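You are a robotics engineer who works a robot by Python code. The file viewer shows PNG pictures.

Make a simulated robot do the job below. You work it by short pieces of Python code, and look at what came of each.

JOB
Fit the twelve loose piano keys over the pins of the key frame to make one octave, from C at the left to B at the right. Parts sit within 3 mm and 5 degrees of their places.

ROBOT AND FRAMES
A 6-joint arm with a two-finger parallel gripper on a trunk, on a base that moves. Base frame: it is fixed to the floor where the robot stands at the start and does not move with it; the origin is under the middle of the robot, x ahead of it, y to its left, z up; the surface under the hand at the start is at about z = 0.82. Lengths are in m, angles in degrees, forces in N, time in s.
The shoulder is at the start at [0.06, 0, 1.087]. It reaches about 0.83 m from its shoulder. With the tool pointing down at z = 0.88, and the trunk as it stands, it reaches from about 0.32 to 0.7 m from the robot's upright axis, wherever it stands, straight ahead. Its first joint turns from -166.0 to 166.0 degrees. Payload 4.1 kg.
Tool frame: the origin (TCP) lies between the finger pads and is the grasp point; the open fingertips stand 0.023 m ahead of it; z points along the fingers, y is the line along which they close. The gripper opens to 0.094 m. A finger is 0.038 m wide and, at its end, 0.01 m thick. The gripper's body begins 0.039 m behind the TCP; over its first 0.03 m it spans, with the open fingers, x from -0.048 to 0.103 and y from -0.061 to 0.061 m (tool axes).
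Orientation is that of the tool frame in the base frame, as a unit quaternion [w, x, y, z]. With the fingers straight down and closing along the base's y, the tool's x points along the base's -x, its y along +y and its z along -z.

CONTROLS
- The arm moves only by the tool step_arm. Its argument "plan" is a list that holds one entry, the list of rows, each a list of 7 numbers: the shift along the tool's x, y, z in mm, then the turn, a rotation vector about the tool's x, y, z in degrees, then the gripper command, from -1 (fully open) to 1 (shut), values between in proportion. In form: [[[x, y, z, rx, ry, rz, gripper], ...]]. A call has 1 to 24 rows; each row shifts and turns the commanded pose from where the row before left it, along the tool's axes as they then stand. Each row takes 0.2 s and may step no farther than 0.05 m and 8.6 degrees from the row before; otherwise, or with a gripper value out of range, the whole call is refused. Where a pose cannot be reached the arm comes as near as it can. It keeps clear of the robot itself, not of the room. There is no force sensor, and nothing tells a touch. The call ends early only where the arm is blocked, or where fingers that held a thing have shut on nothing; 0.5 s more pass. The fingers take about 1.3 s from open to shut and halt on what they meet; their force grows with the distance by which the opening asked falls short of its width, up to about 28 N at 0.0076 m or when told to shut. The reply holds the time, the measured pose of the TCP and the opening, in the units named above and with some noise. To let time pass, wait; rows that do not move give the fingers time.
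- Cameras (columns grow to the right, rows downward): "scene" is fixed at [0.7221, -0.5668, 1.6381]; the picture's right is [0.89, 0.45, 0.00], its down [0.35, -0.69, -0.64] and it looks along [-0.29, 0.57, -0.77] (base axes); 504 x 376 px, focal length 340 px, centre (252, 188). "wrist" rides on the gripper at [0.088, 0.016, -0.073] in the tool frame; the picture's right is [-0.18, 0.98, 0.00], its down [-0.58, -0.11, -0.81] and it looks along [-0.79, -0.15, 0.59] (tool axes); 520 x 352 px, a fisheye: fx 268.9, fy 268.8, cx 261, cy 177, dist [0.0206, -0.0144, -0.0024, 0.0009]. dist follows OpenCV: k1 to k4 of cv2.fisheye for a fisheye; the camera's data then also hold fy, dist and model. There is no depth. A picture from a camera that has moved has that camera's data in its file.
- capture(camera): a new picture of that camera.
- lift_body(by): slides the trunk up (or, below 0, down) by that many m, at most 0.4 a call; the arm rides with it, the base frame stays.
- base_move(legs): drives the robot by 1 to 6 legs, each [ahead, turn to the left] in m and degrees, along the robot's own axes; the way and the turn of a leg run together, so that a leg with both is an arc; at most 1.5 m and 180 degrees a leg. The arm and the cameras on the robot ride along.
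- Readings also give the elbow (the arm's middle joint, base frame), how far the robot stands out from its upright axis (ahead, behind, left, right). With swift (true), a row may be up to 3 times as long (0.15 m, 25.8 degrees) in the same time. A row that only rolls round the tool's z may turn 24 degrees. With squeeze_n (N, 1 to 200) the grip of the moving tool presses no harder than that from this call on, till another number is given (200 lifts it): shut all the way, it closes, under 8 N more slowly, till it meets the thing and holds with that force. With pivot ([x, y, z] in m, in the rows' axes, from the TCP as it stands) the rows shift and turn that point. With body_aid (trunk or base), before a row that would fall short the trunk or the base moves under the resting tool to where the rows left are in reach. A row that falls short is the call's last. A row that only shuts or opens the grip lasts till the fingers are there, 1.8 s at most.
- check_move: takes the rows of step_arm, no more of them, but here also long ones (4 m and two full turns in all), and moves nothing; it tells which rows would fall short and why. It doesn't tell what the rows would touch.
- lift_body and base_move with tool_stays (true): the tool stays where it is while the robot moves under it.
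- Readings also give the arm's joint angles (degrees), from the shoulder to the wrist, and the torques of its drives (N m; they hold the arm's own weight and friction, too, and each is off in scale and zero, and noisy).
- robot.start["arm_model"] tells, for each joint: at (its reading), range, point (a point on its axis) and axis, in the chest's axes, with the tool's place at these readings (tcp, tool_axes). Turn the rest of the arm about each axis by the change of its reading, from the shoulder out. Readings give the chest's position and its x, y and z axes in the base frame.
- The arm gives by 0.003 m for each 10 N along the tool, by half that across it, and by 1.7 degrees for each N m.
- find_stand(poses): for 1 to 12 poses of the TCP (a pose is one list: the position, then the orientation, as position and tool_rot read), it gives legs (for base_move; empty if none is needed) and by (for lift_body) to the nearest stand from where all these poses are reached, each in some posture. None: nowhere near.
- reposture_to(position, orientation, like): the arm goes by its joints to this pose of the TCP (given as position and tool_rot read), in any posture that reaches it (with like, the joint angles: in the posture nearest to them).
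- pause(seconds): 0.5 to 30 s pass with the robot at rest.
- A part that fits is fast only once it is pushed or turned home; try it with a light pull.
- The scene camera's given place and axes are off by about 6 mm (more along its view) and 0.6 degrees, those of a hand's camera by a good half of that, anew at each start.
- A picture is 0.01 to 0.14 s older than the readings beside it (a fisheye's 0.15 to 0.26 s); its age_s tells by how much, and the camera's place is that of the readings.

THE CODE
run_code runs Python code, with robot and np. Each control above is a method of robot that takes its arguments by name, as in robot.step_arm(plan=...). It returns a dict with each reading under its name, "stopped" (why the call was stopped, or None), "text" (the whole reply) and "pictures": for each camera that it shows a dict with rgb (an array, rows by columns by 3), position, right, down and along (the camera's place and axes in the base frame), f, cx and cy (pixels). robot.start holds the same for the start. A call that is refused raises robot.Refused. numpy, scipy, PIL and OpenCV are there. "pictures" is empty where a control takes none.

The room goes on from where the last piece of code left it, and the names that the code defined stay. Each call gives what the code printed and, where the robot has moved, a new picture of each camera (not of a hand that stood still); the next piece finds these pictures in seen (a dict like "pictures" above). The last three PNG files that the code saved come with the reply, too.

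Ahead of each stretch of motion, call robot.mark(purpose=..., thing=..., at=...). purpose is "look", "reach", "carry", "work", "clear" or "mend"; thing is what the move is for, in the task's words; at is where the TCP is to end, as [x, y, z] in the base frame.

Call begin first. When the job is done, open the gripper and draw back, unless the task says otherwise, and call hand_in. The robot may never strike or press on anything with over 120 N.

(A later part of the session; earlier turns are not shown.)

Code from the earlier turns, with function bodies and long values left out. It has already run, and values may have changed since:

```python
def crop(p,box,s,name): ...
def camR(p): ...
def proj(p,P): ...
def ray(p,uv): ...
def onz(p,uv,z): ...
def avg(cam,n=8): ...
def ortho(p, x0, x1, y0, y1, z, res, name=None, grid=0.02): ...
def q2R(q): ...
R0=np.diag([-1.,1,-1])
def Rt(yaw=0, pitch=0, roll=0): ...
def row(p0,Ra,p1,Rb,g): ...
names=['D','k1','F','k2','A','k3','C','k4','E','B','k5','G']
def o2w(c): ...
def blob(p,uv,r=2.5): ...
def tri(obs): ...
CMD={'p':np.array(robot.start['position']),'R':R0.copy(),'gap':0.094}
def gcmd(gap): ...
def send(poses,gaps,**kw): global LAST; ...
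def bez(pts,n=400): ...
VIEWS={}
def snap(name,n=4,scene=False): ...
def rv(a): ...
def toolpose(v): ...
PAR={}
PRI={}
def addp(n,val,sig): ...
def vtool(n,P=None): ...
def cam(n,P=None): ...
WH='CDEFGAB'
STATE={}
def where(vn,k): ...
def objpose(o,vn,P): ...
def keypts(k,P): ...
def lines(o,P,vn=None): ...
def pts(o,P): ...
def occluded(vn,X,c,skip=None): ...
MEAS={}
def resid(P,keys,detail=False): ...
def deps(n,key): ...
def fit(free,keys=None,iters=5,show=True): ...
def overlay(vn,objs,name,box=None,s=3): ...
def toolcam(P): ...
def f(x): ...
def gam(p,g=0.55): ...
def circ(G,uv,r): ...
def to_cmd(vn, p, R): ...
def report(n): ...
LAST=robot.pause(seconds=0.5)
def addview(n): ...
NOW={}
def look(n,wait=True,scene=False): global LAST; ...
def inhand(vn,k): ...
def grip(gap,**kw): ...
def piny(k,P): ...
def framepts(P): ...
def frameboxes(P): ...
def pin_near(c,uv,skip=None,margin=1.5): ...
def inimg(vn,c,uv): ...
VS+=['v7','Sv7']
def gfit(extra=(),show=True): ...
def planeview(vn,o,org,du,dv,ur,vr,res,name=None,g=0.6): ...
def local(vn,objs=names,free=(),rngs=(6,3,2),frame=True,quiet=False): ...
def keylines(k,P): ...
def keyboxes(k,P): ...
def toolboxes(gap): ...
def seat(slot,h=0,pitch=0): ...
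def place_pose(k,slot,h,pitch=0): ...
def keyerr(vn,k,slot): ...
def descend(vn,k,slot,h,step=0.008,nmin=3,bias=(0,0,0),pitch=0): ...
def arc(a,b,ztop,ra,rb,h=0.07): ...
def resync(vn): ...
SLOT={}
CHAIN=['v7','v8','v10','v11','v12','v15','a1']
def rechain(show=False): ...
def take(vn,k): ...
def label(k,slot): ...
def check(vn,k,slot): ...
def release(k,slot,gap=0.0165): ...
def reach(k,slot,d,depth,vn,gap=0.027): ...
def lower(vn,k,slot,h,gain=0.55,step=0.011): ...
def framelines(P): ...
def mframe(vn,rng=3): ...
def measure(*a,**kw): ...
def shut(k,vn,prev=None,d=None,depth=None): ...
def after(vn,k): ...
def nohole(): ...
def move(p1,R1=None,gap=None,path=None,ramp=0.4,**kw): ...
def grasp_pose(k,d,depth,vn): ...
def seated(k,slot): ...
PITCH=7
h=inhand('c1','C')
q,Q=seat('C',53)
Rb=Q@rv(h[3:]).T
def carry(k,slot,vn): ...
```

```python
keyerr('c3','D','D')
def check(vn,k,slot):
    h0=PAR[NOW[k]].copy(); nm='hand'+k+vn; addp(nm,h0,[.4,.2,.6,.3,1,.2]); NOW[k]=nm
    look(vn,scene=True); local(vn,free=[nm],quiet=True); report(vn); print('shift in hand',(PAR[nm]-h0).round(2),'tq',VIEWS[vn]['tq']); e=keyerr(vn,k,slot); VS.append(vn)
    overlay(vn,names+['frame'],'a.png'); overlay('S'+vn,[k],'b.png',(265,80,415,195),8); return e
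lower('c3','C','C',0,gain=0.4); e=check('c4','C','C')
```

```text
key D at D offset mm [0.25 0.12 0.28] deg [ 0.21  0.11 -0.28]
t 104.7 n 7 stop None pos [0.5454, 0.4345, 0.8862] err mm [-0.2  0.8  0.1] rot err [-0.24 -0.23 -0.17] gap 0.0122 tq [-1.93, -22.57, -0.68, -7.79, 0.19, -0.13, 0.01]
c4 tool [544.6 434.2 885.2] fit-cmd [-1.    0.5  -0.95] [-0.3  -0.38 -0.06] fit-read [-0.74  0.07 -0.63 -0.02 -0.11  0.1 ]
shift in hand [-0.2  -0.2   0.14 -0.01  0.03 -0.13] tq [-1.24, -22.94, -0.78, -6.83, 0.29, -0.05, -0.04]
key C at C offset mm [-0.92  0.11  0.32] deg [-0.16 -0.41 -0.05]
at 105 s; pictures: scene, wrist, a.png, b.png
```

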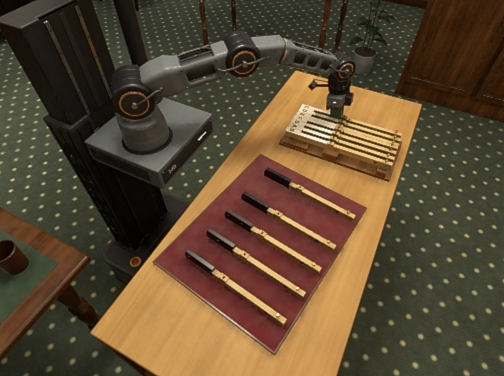

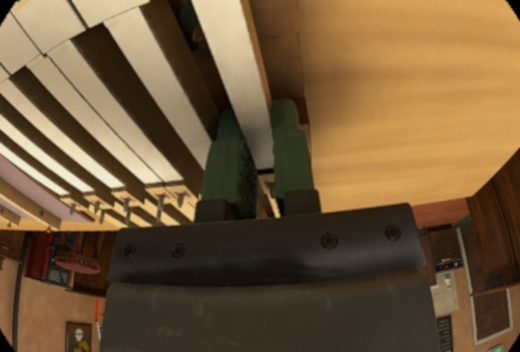

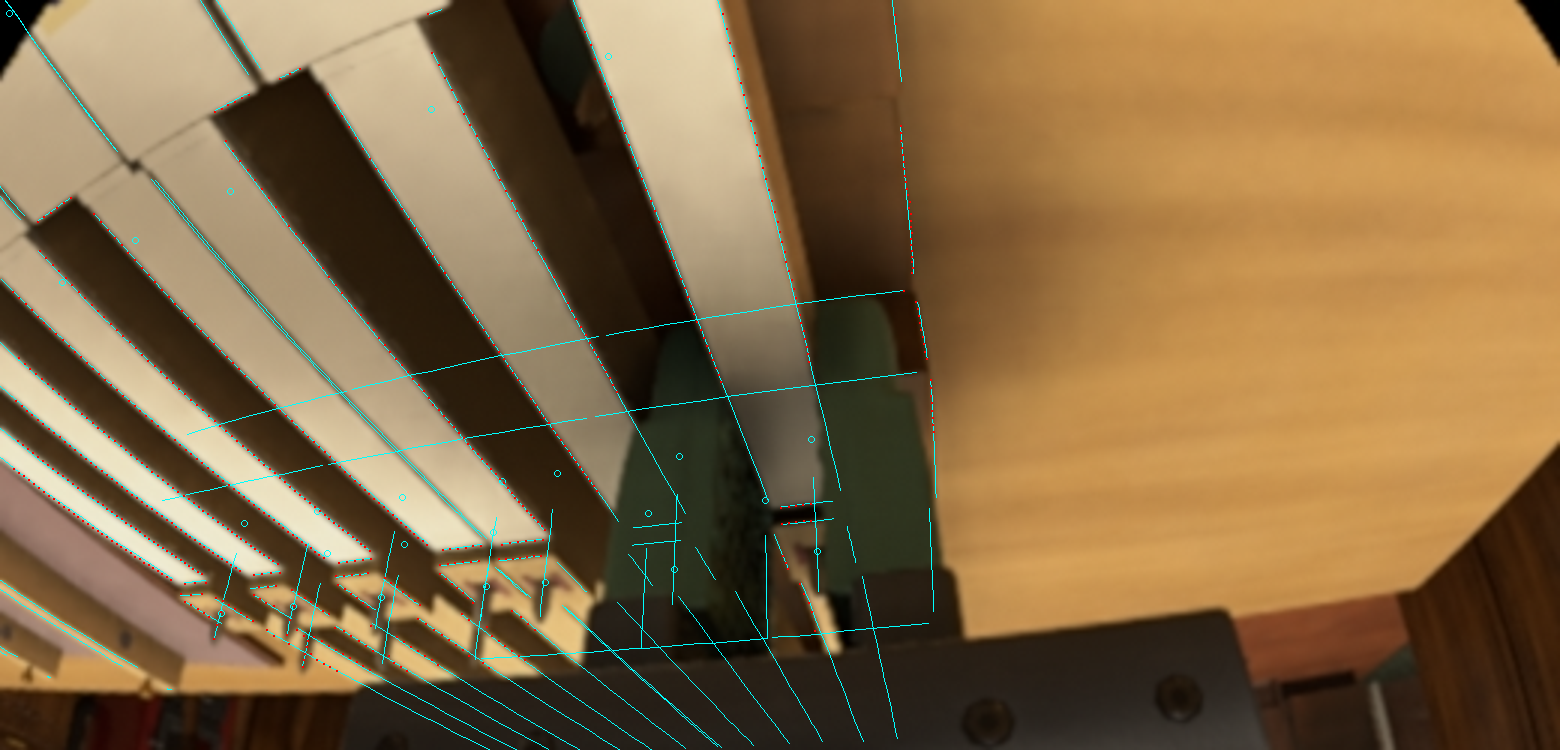

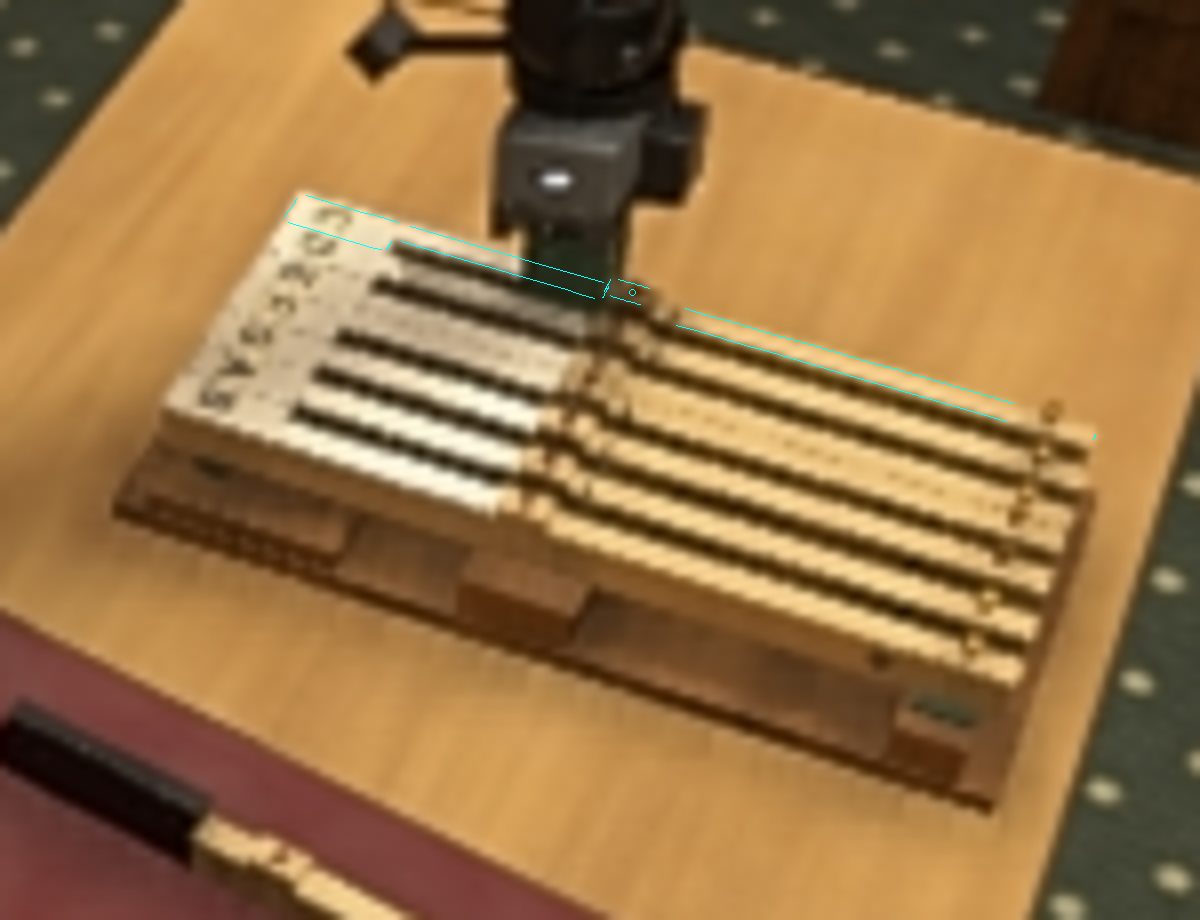

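```python
def label(k,slot): return slot+' key' if k in WH else 'black key (%s sharp)'%slot[0]
release('C','C'); PITCH=0; rechain()
reach('k5','A#',55.5,10,'p1',gap=0.026)
crop(gam(VIEWS['p1']),(150,0,370,230),5,'c.png')
```

```text
t 105.9 n 1 stop None pos [0.5438, 0.4346, 0.8838] err mm [-1.8  0.9 -2.3] rot err [ 0.21 -0.   -0.14] gap 0.0161 tq [0.08, -24.2, -0.63, -8.64, -0.07, 0.02, -0.08]
t 109.2 n 15 stop None pos [0.4964, 0.0932, 0.8744] err mm [ 0.7 -0.   1.3] rot err [ 0.11 -0.01 -0.06] gap 0.0261 tq [-0.92, -17.08, -0.57, -6.46, -0.08, 0.11, 0.01]
p1 tool [495.1  92.9 873.6] fit-cmd [-0.54 -0.34  0.57] [ 0.14  0.04 -0.11] fit-read [-0.83 -0.95 -0.16  0.02  0.07 -0.05]
   sd [0.04 0.03 0.05 0.01 0.02 0.02]
[ 56.03   0.42 -48.36  -0.13  -0.06   0.11] depth 9.5
at 110 s; pictures: scene, wrist, a.png, b.png, c.png
```

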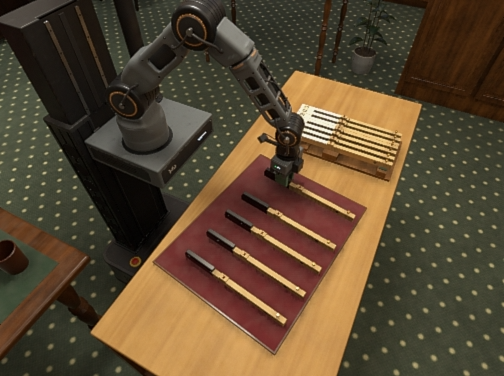

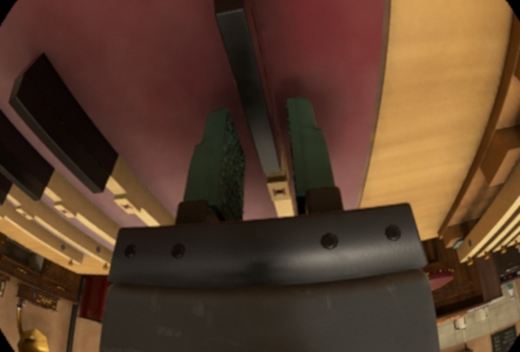

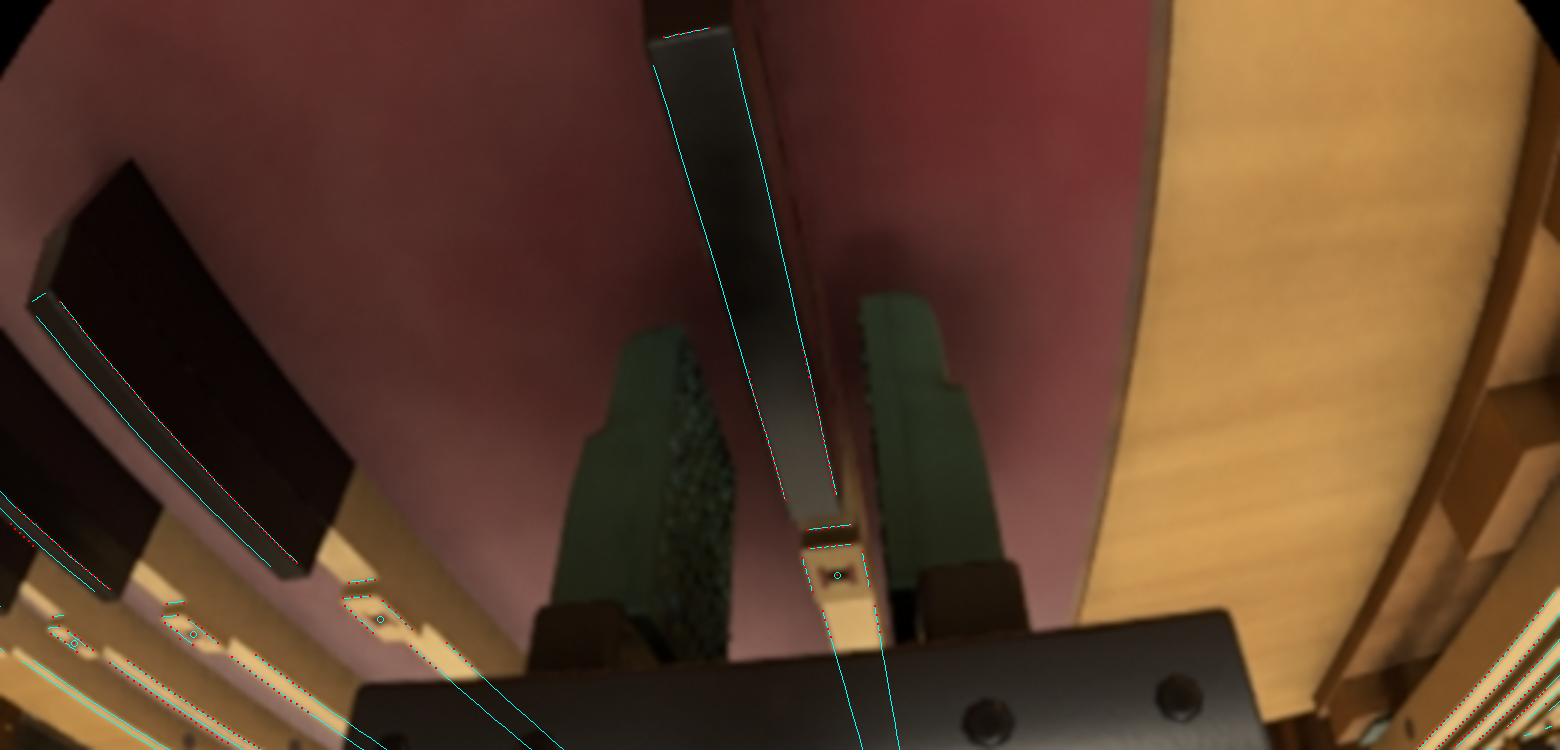

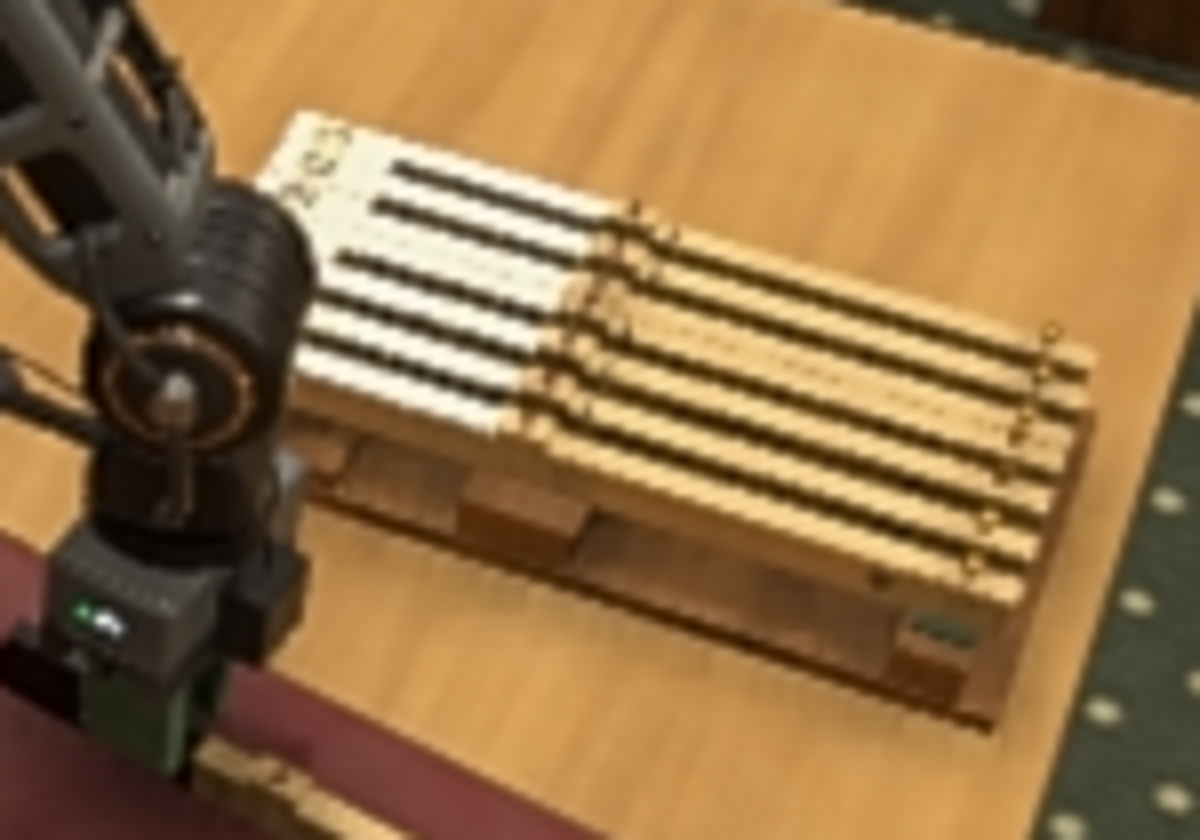

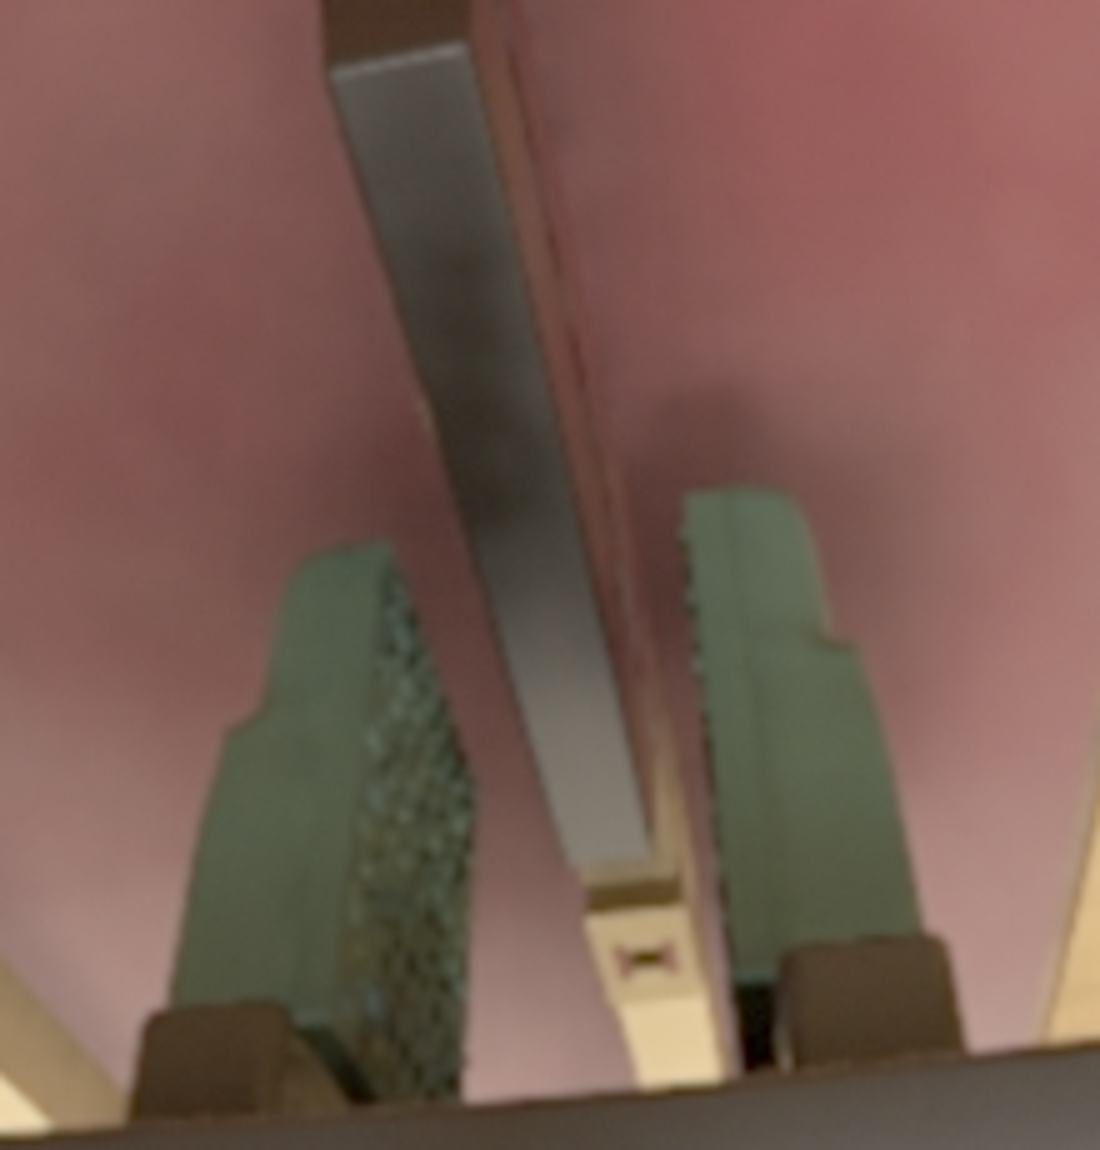

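```python
shut('k5','p2'); overlay('p2',['k5'],'a.png',(150,0,370,230),5); crop(gam(VIEWS['p2']),(150,0,370,230),5,'c.png')
```

```text
t 110.5 n 1 stop None pos [0.4966, 0.0936, 0.8745] err mm [0.9 0.4 1.4] rot err [ 0.11 -0.01 -0.06] gap 0.0103 tq [-0.16, -17.47, -0.98, -5.87, -0.09, 0.03, 0.01]
p2 tool [495.1  93.  873.6] fit-cmd [-0.58 -0.26  0.53] [ 0.13  0.02 -0.07] fit-read [-0.95 -0.96 -0.12  0.01  0.06 -0.01]
   sd [0.15 0.14 0.08 0.02 0.03 0.05]
before closing [ 56.07   0.31 -48.34  -0.12  -0.04   0.07]
n 362 median px 0.086 rms 0.271
  handk5 [ 56.    -0.02 -48.27  -0.03  -0.08  -0.04] +- [0.12 0.12 0.12 0.18 0.08 0.05]
p2 tool [495.1  93.  873.6] fit-cmd [-0.58 -0.26  0.53] [ 0.13  0.02 -0.07] fit-read [-0.95 -0.96 -0.12  0.01  0.07 -0.01]
   sd [0.15 0.14 0.08 0.02 0.03 0.05]
at 111 s; pictures: scene, wrist, a.png, c.png
```

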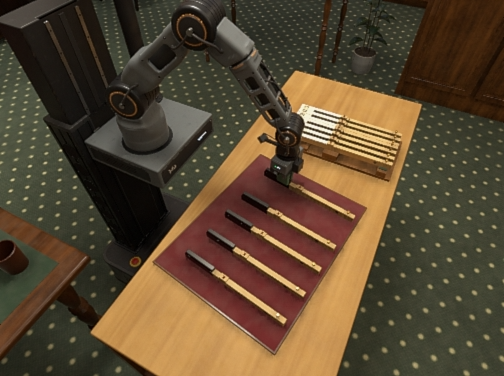

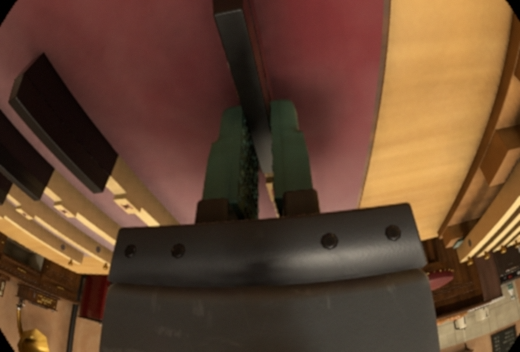

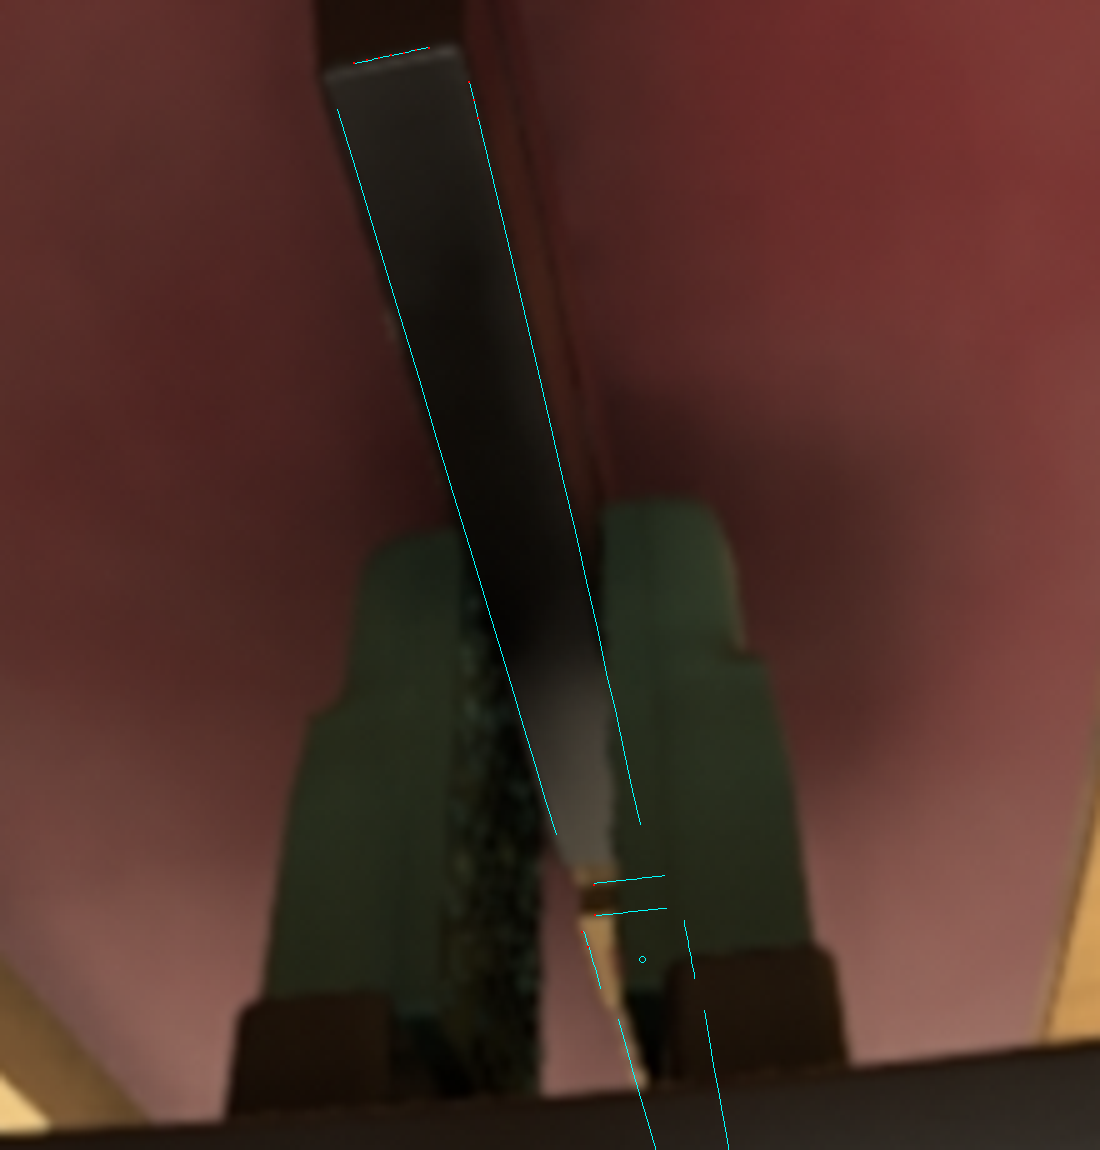

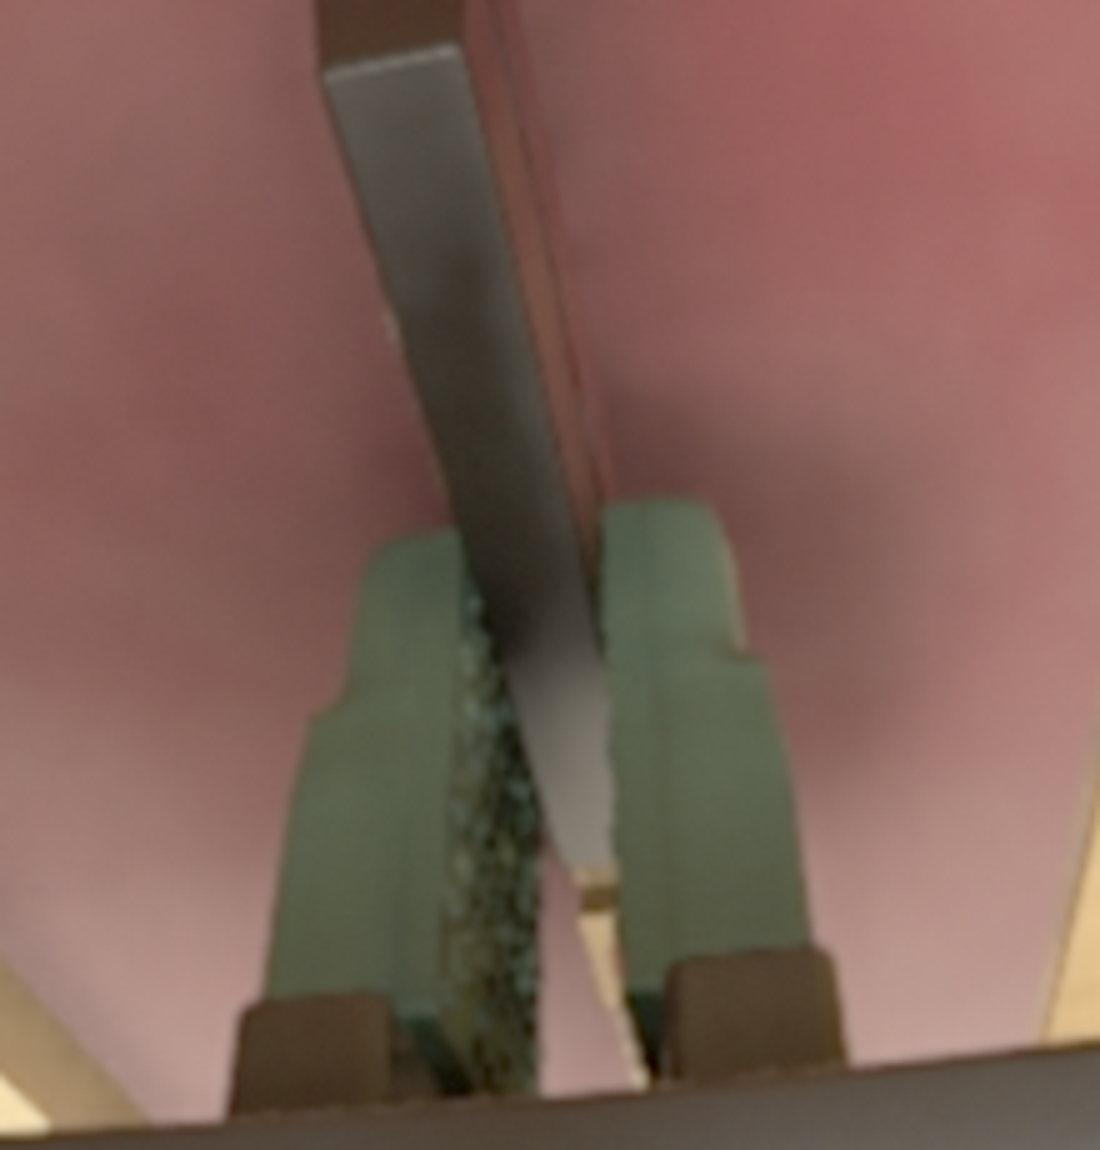

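```python
carry('k5','A#','p3')
def cmp(a,b): crop(np.hstack([gam(VIEWS[a])[:225,195:305],gam(VIEWS[b])[:225,195:305]]),(0,0,220,225),6,'c.png')
cmp('p2','p3')
for k in WH: keyerr('p3',k,k)
```

```text
t 113.6 n 14 stop None pos [0.5423, 0.2964, 0.9435] err mm [ 2.3 -0.2  0.8] rot err [-0.26  0.04  0.07] gap 0.0103 tq [-0.23, -21.19, -0.65, -7.58, -0.03, -0.03, -0.11]
key k5 at A# offset mm [ 1.75 -1.68 41.03] deg [ 1.08  0.1  -0.05]
p3 tool [542.  296.5 942.1] fit-cmd [ 1.96 -0.1  -0.59] [-0.24  0.08 -0.08] fit-read [ 0.29  0.05 -0.03  0.02  0.09 -0.05]
shift in hand [-0.17 -1.21  0.36  1.29  0.08  0.1 ]
key k5 at A# offset mm [ 1.58 -1.64 41.25] deg [1.05 0.16 0.01]
{'C': 0.08, 'k4': 0.07, 'G': 0.12, 'E': 0.07, 'k3': 0.06, 'F': 0.09, 'D': 0.06, 'A': 0.09, 'k5': 0.12, 'frame': 0.1, 'B': 0.15}
key C at C offset mm [-0.73  0.04  0.22] deg [-0.51  0.1  -0.17]
key D at D offset mm [0.13 0.44 0.64] deg [ 0.54 -0.04 -0.19]
key E at E offset mm [0.03 0.29 0.56] deg [-0.    0.05  0.01]
key F at F offset mm [-0.3   0.25  0.43] deg [-0.34  0.03 -0.15]
key G at G offset mm [-0.17  0.23  0.44] deg [-0.38  0.02  0.15]
key A at A offset mm [ 0.48 -0.54  0.49] deg [-0.39 -0.01 -0.05]
key B at B offset mm [ 0.46 -0.06  0.46] deg [ 0.56 -0.02 -0.  ]
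at 114 s; pictures: scene, wrist, a.png, b.png, c.png
```

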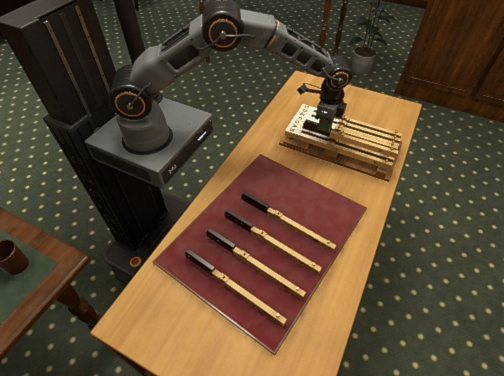

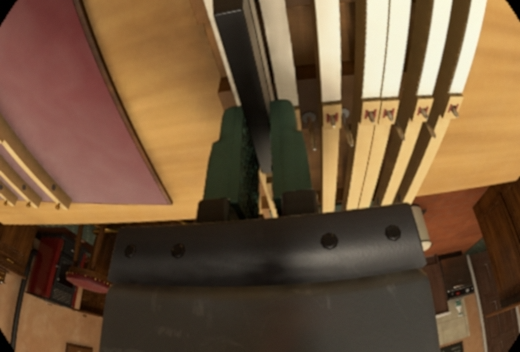

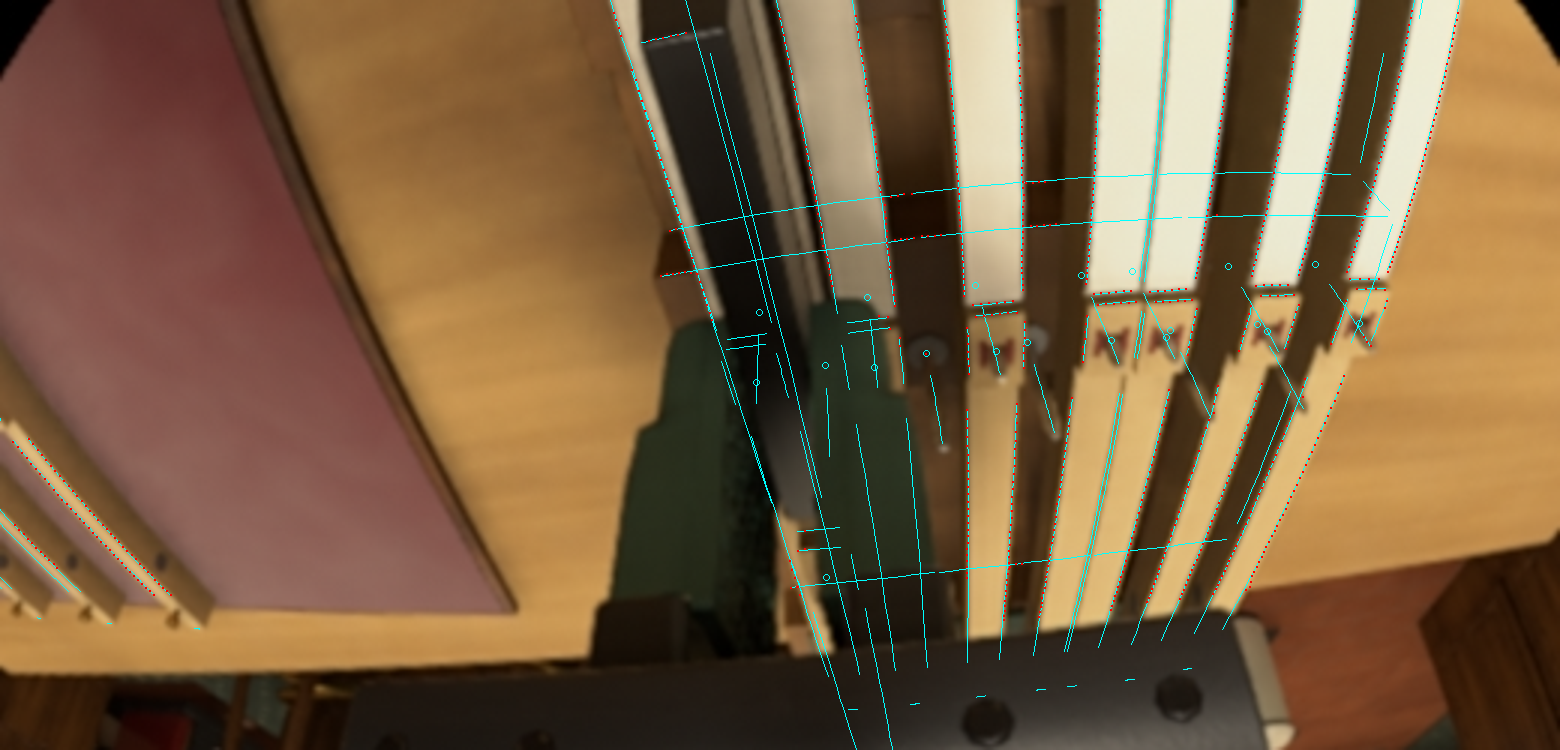

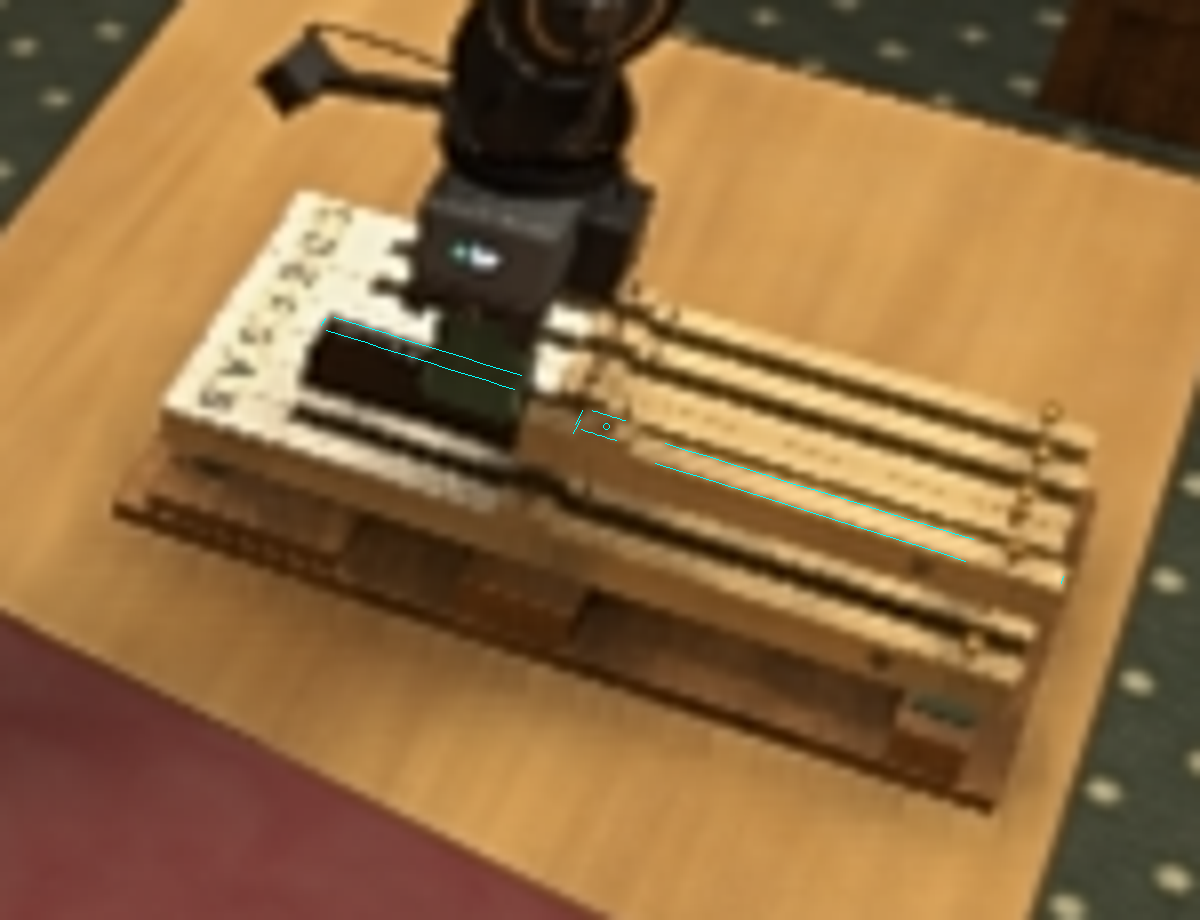

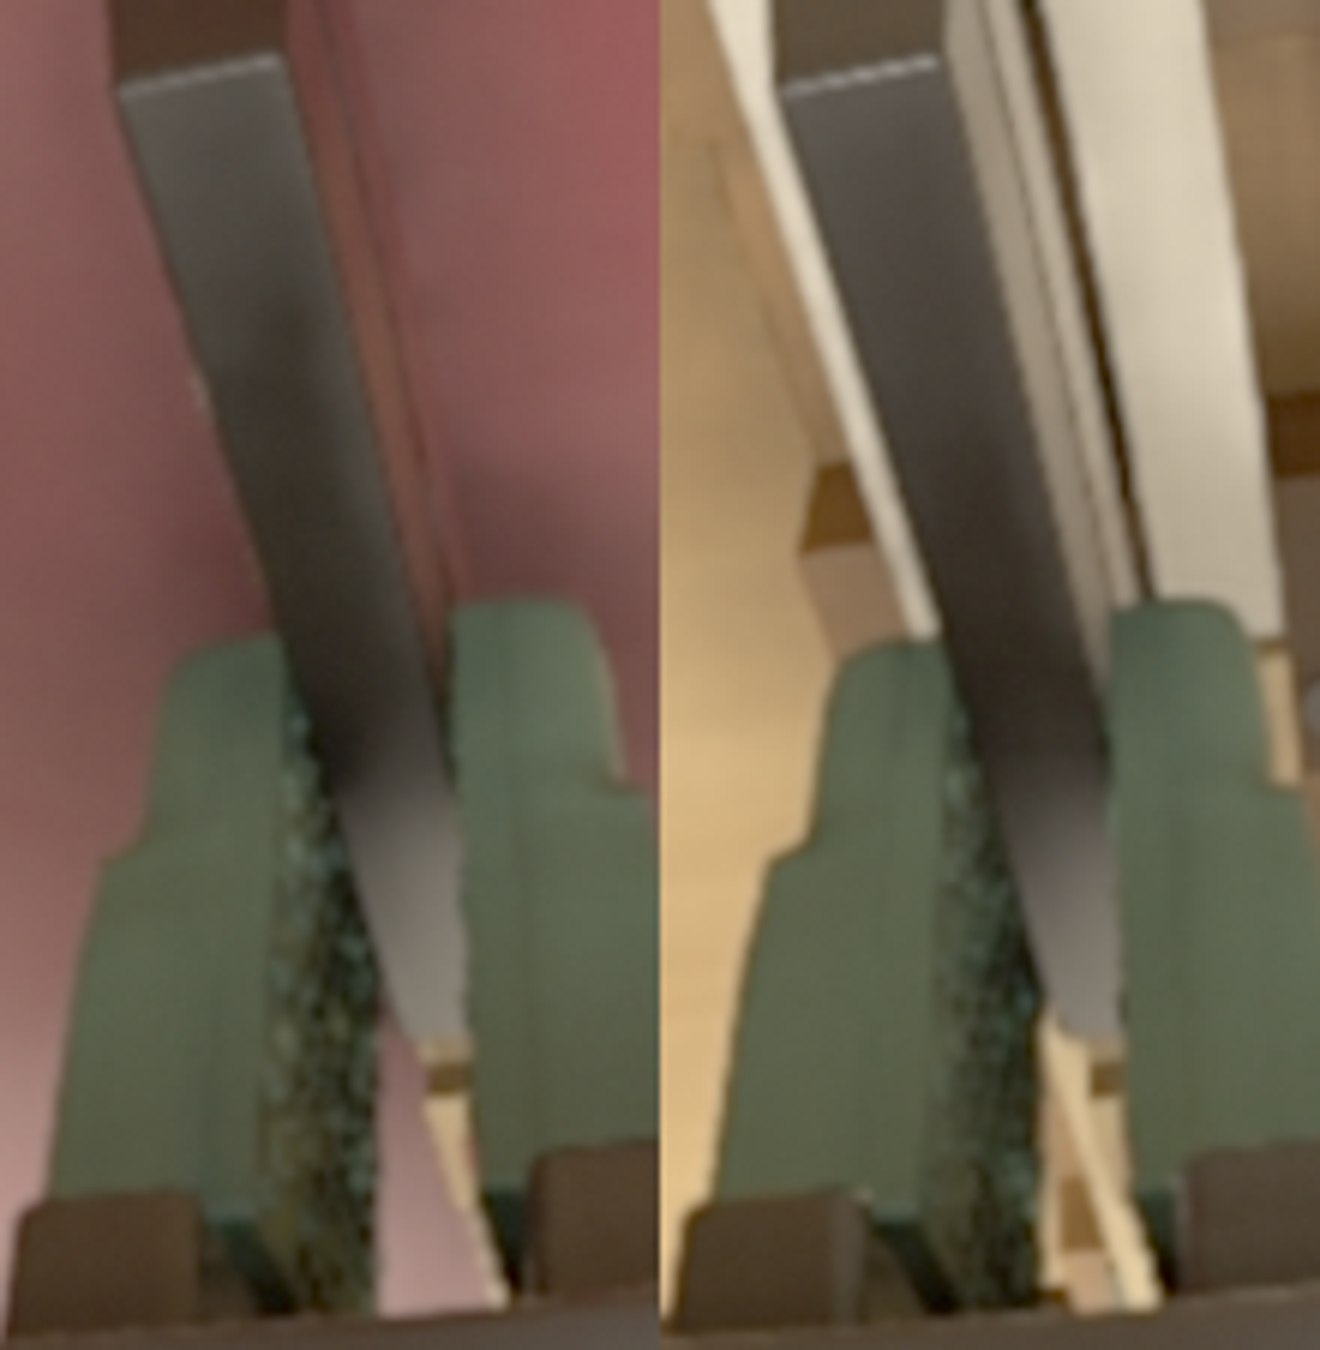

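```python
_nh=nohole
def nohole():
    _nh()
    for key in list(MEAS):
        vn,o,ln=key
        if o[0]=='k' and vn[0]!='S' and where(vn,o)!='mat' and VIEWS[vn]['tcp'][1]>0.2 and (ln[:2]=='kt' or (where(vn,o)[:4]=='hand' and ln[:2] in('st','bt'))): MEAS.pop(key)
PAR['handk5_'][:]=PAR['handk5']
local('p3',free=['handk5_'],rngs=(2,2)); gfit(['f_p'],show=['handk5_']); keyerr('p3','k5','A#')
lower('p3','k5','A#',37.3,gain=0.8)
e=check('p4','k5','A#'); CHAIN.append('p4')
```

```text
n 995 median px 0.083 rms 0.177
  handk5_ [ 56.02  -0.02 -48.28  -0.02  -0.02  -0.05] +- [0.24 0.2  0.15 0.3  0.17 0.15]
n 995 median px 0.083 rms 0.178
  handk5_ [ 56.02  -0.02 -48.28  -0.02  -0.02  -0.05] +- [0.24 0.2  0.15 0.3  0.17 0.15]
p3 tool [542.  296.5 942.1] fit-cmd [ 1.99 -0.08 -0.61] [-0.25  0.08 -0.08] fit-read [ 0.32  0.07 -0.05  0.02  0.09 -0.04]
   sd [0.07 0.03 0.04 0.01 0.03 0.02]
n 37928 median px 0.099 rms 0.218
  handk5_ [ 56.03  -0.02 -48.28  -0.02  -0.02  -0.05] +- [0.24 0.2  0.16 0.3  0.18 0.15]
key k5 at A# offset mm [ 1.8  -0.3  40.84] deg [-0.24  0.12 -0.08]
t 114.9 n 2 stop None pos [0.5389, 0.2959, 0.9374] err mm [ 0.4 -0.7 -1.3] rot err [-0.45  0.13  0.01] gap 0.0103 tq [0.05, -20.91, -0.9, -7.98, -0.06, -0.07, -0.14]
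p4 tool [538.5 297.  937.8] fit-cmd [ 0.05  0.34 -0.91] [-0.45  0.19 -0.11] fit-read [-0.19  0.33 -0.28 -0.04  0.05 -0.06]
shift in hand [-0.01  0.    0.03  0.01 -0.   -0.01] tq [-0.27, -21.31, -0.64, -8.16, -0.12, 0.06, -0.1]
key k5 at A# offset mm [-1.71  0.12 36.59] deg [-0.24  0.15 -0.07]
at 115 s; pictures: scene, wrist, a.png, b.png
```

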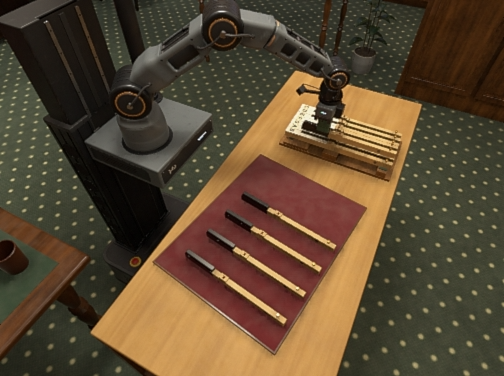

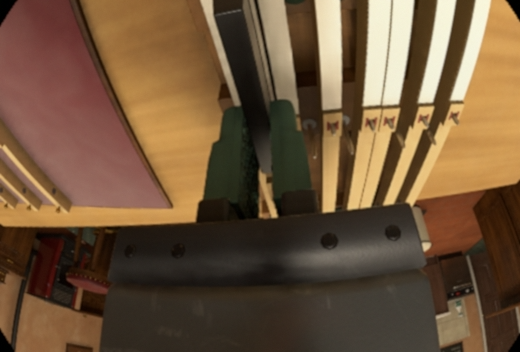

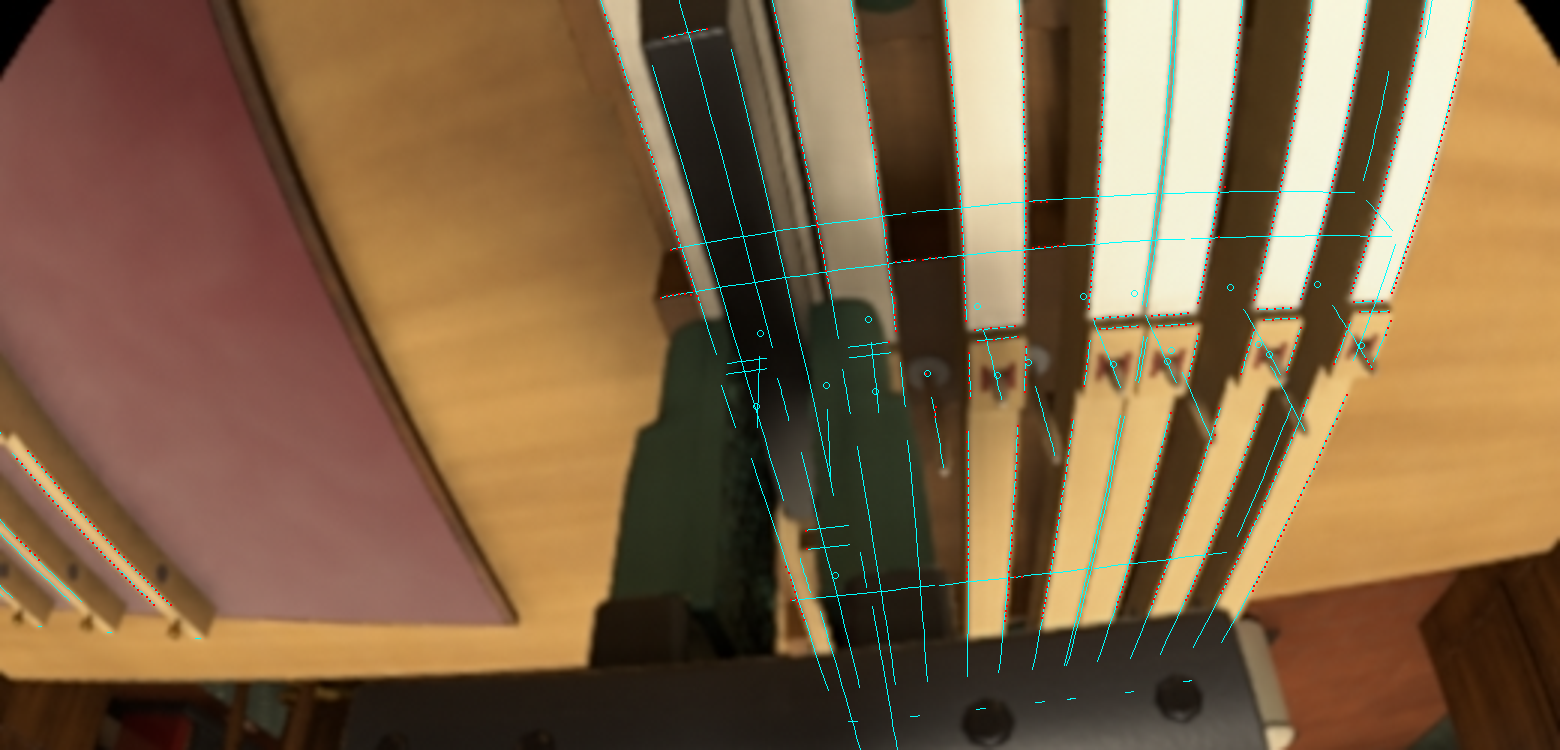

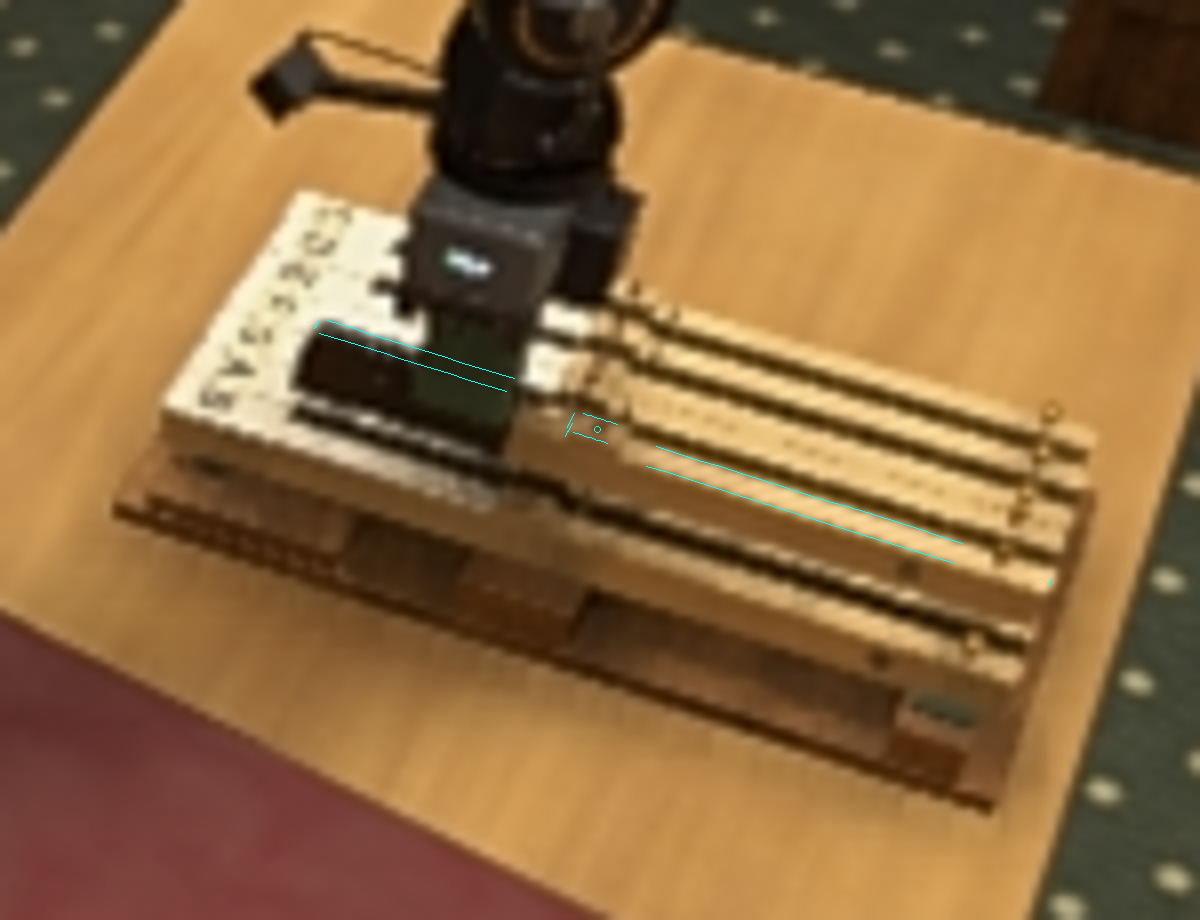

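```python
lower('p4','k5','A#',0.3,gain=0.8,step=0.009); e=check('p5','k5','A#'); cmp('p3','p5')
```

```text
t 117.0 n 7 stop None pos [0.5383, 0.2966, 0.9026] err mm [-1.5  0.3  0.8] rot err [ 0.05  0.14 -0.16] gap 0.0103 tq [-0.54, -21.78, -0.44, -7.3, -0.11, 0.01, -0.01]
p5 tool [539.3 296.2 901.5] fit-cmd [-0.46 -0.08 -0.31] [ 0.03  0.13 -0.16] fit-read [ 0.16 -0.21 -0.19 -0.02  0.02  0.05]
shift in hand [ 0.02 -0.   -0.03  0.01  0.03 -0.01] tq [-0.23, -21.39, -0.36, -7.7, -0.05, 0.06, -0.07]
key k5 at A# offset mm [-0.78 -0.05  0.44] deg [ 0.44 -0.01 -0.08]
at 117 s; pictures: scene, wrist, a.png, b.png, c.png
```

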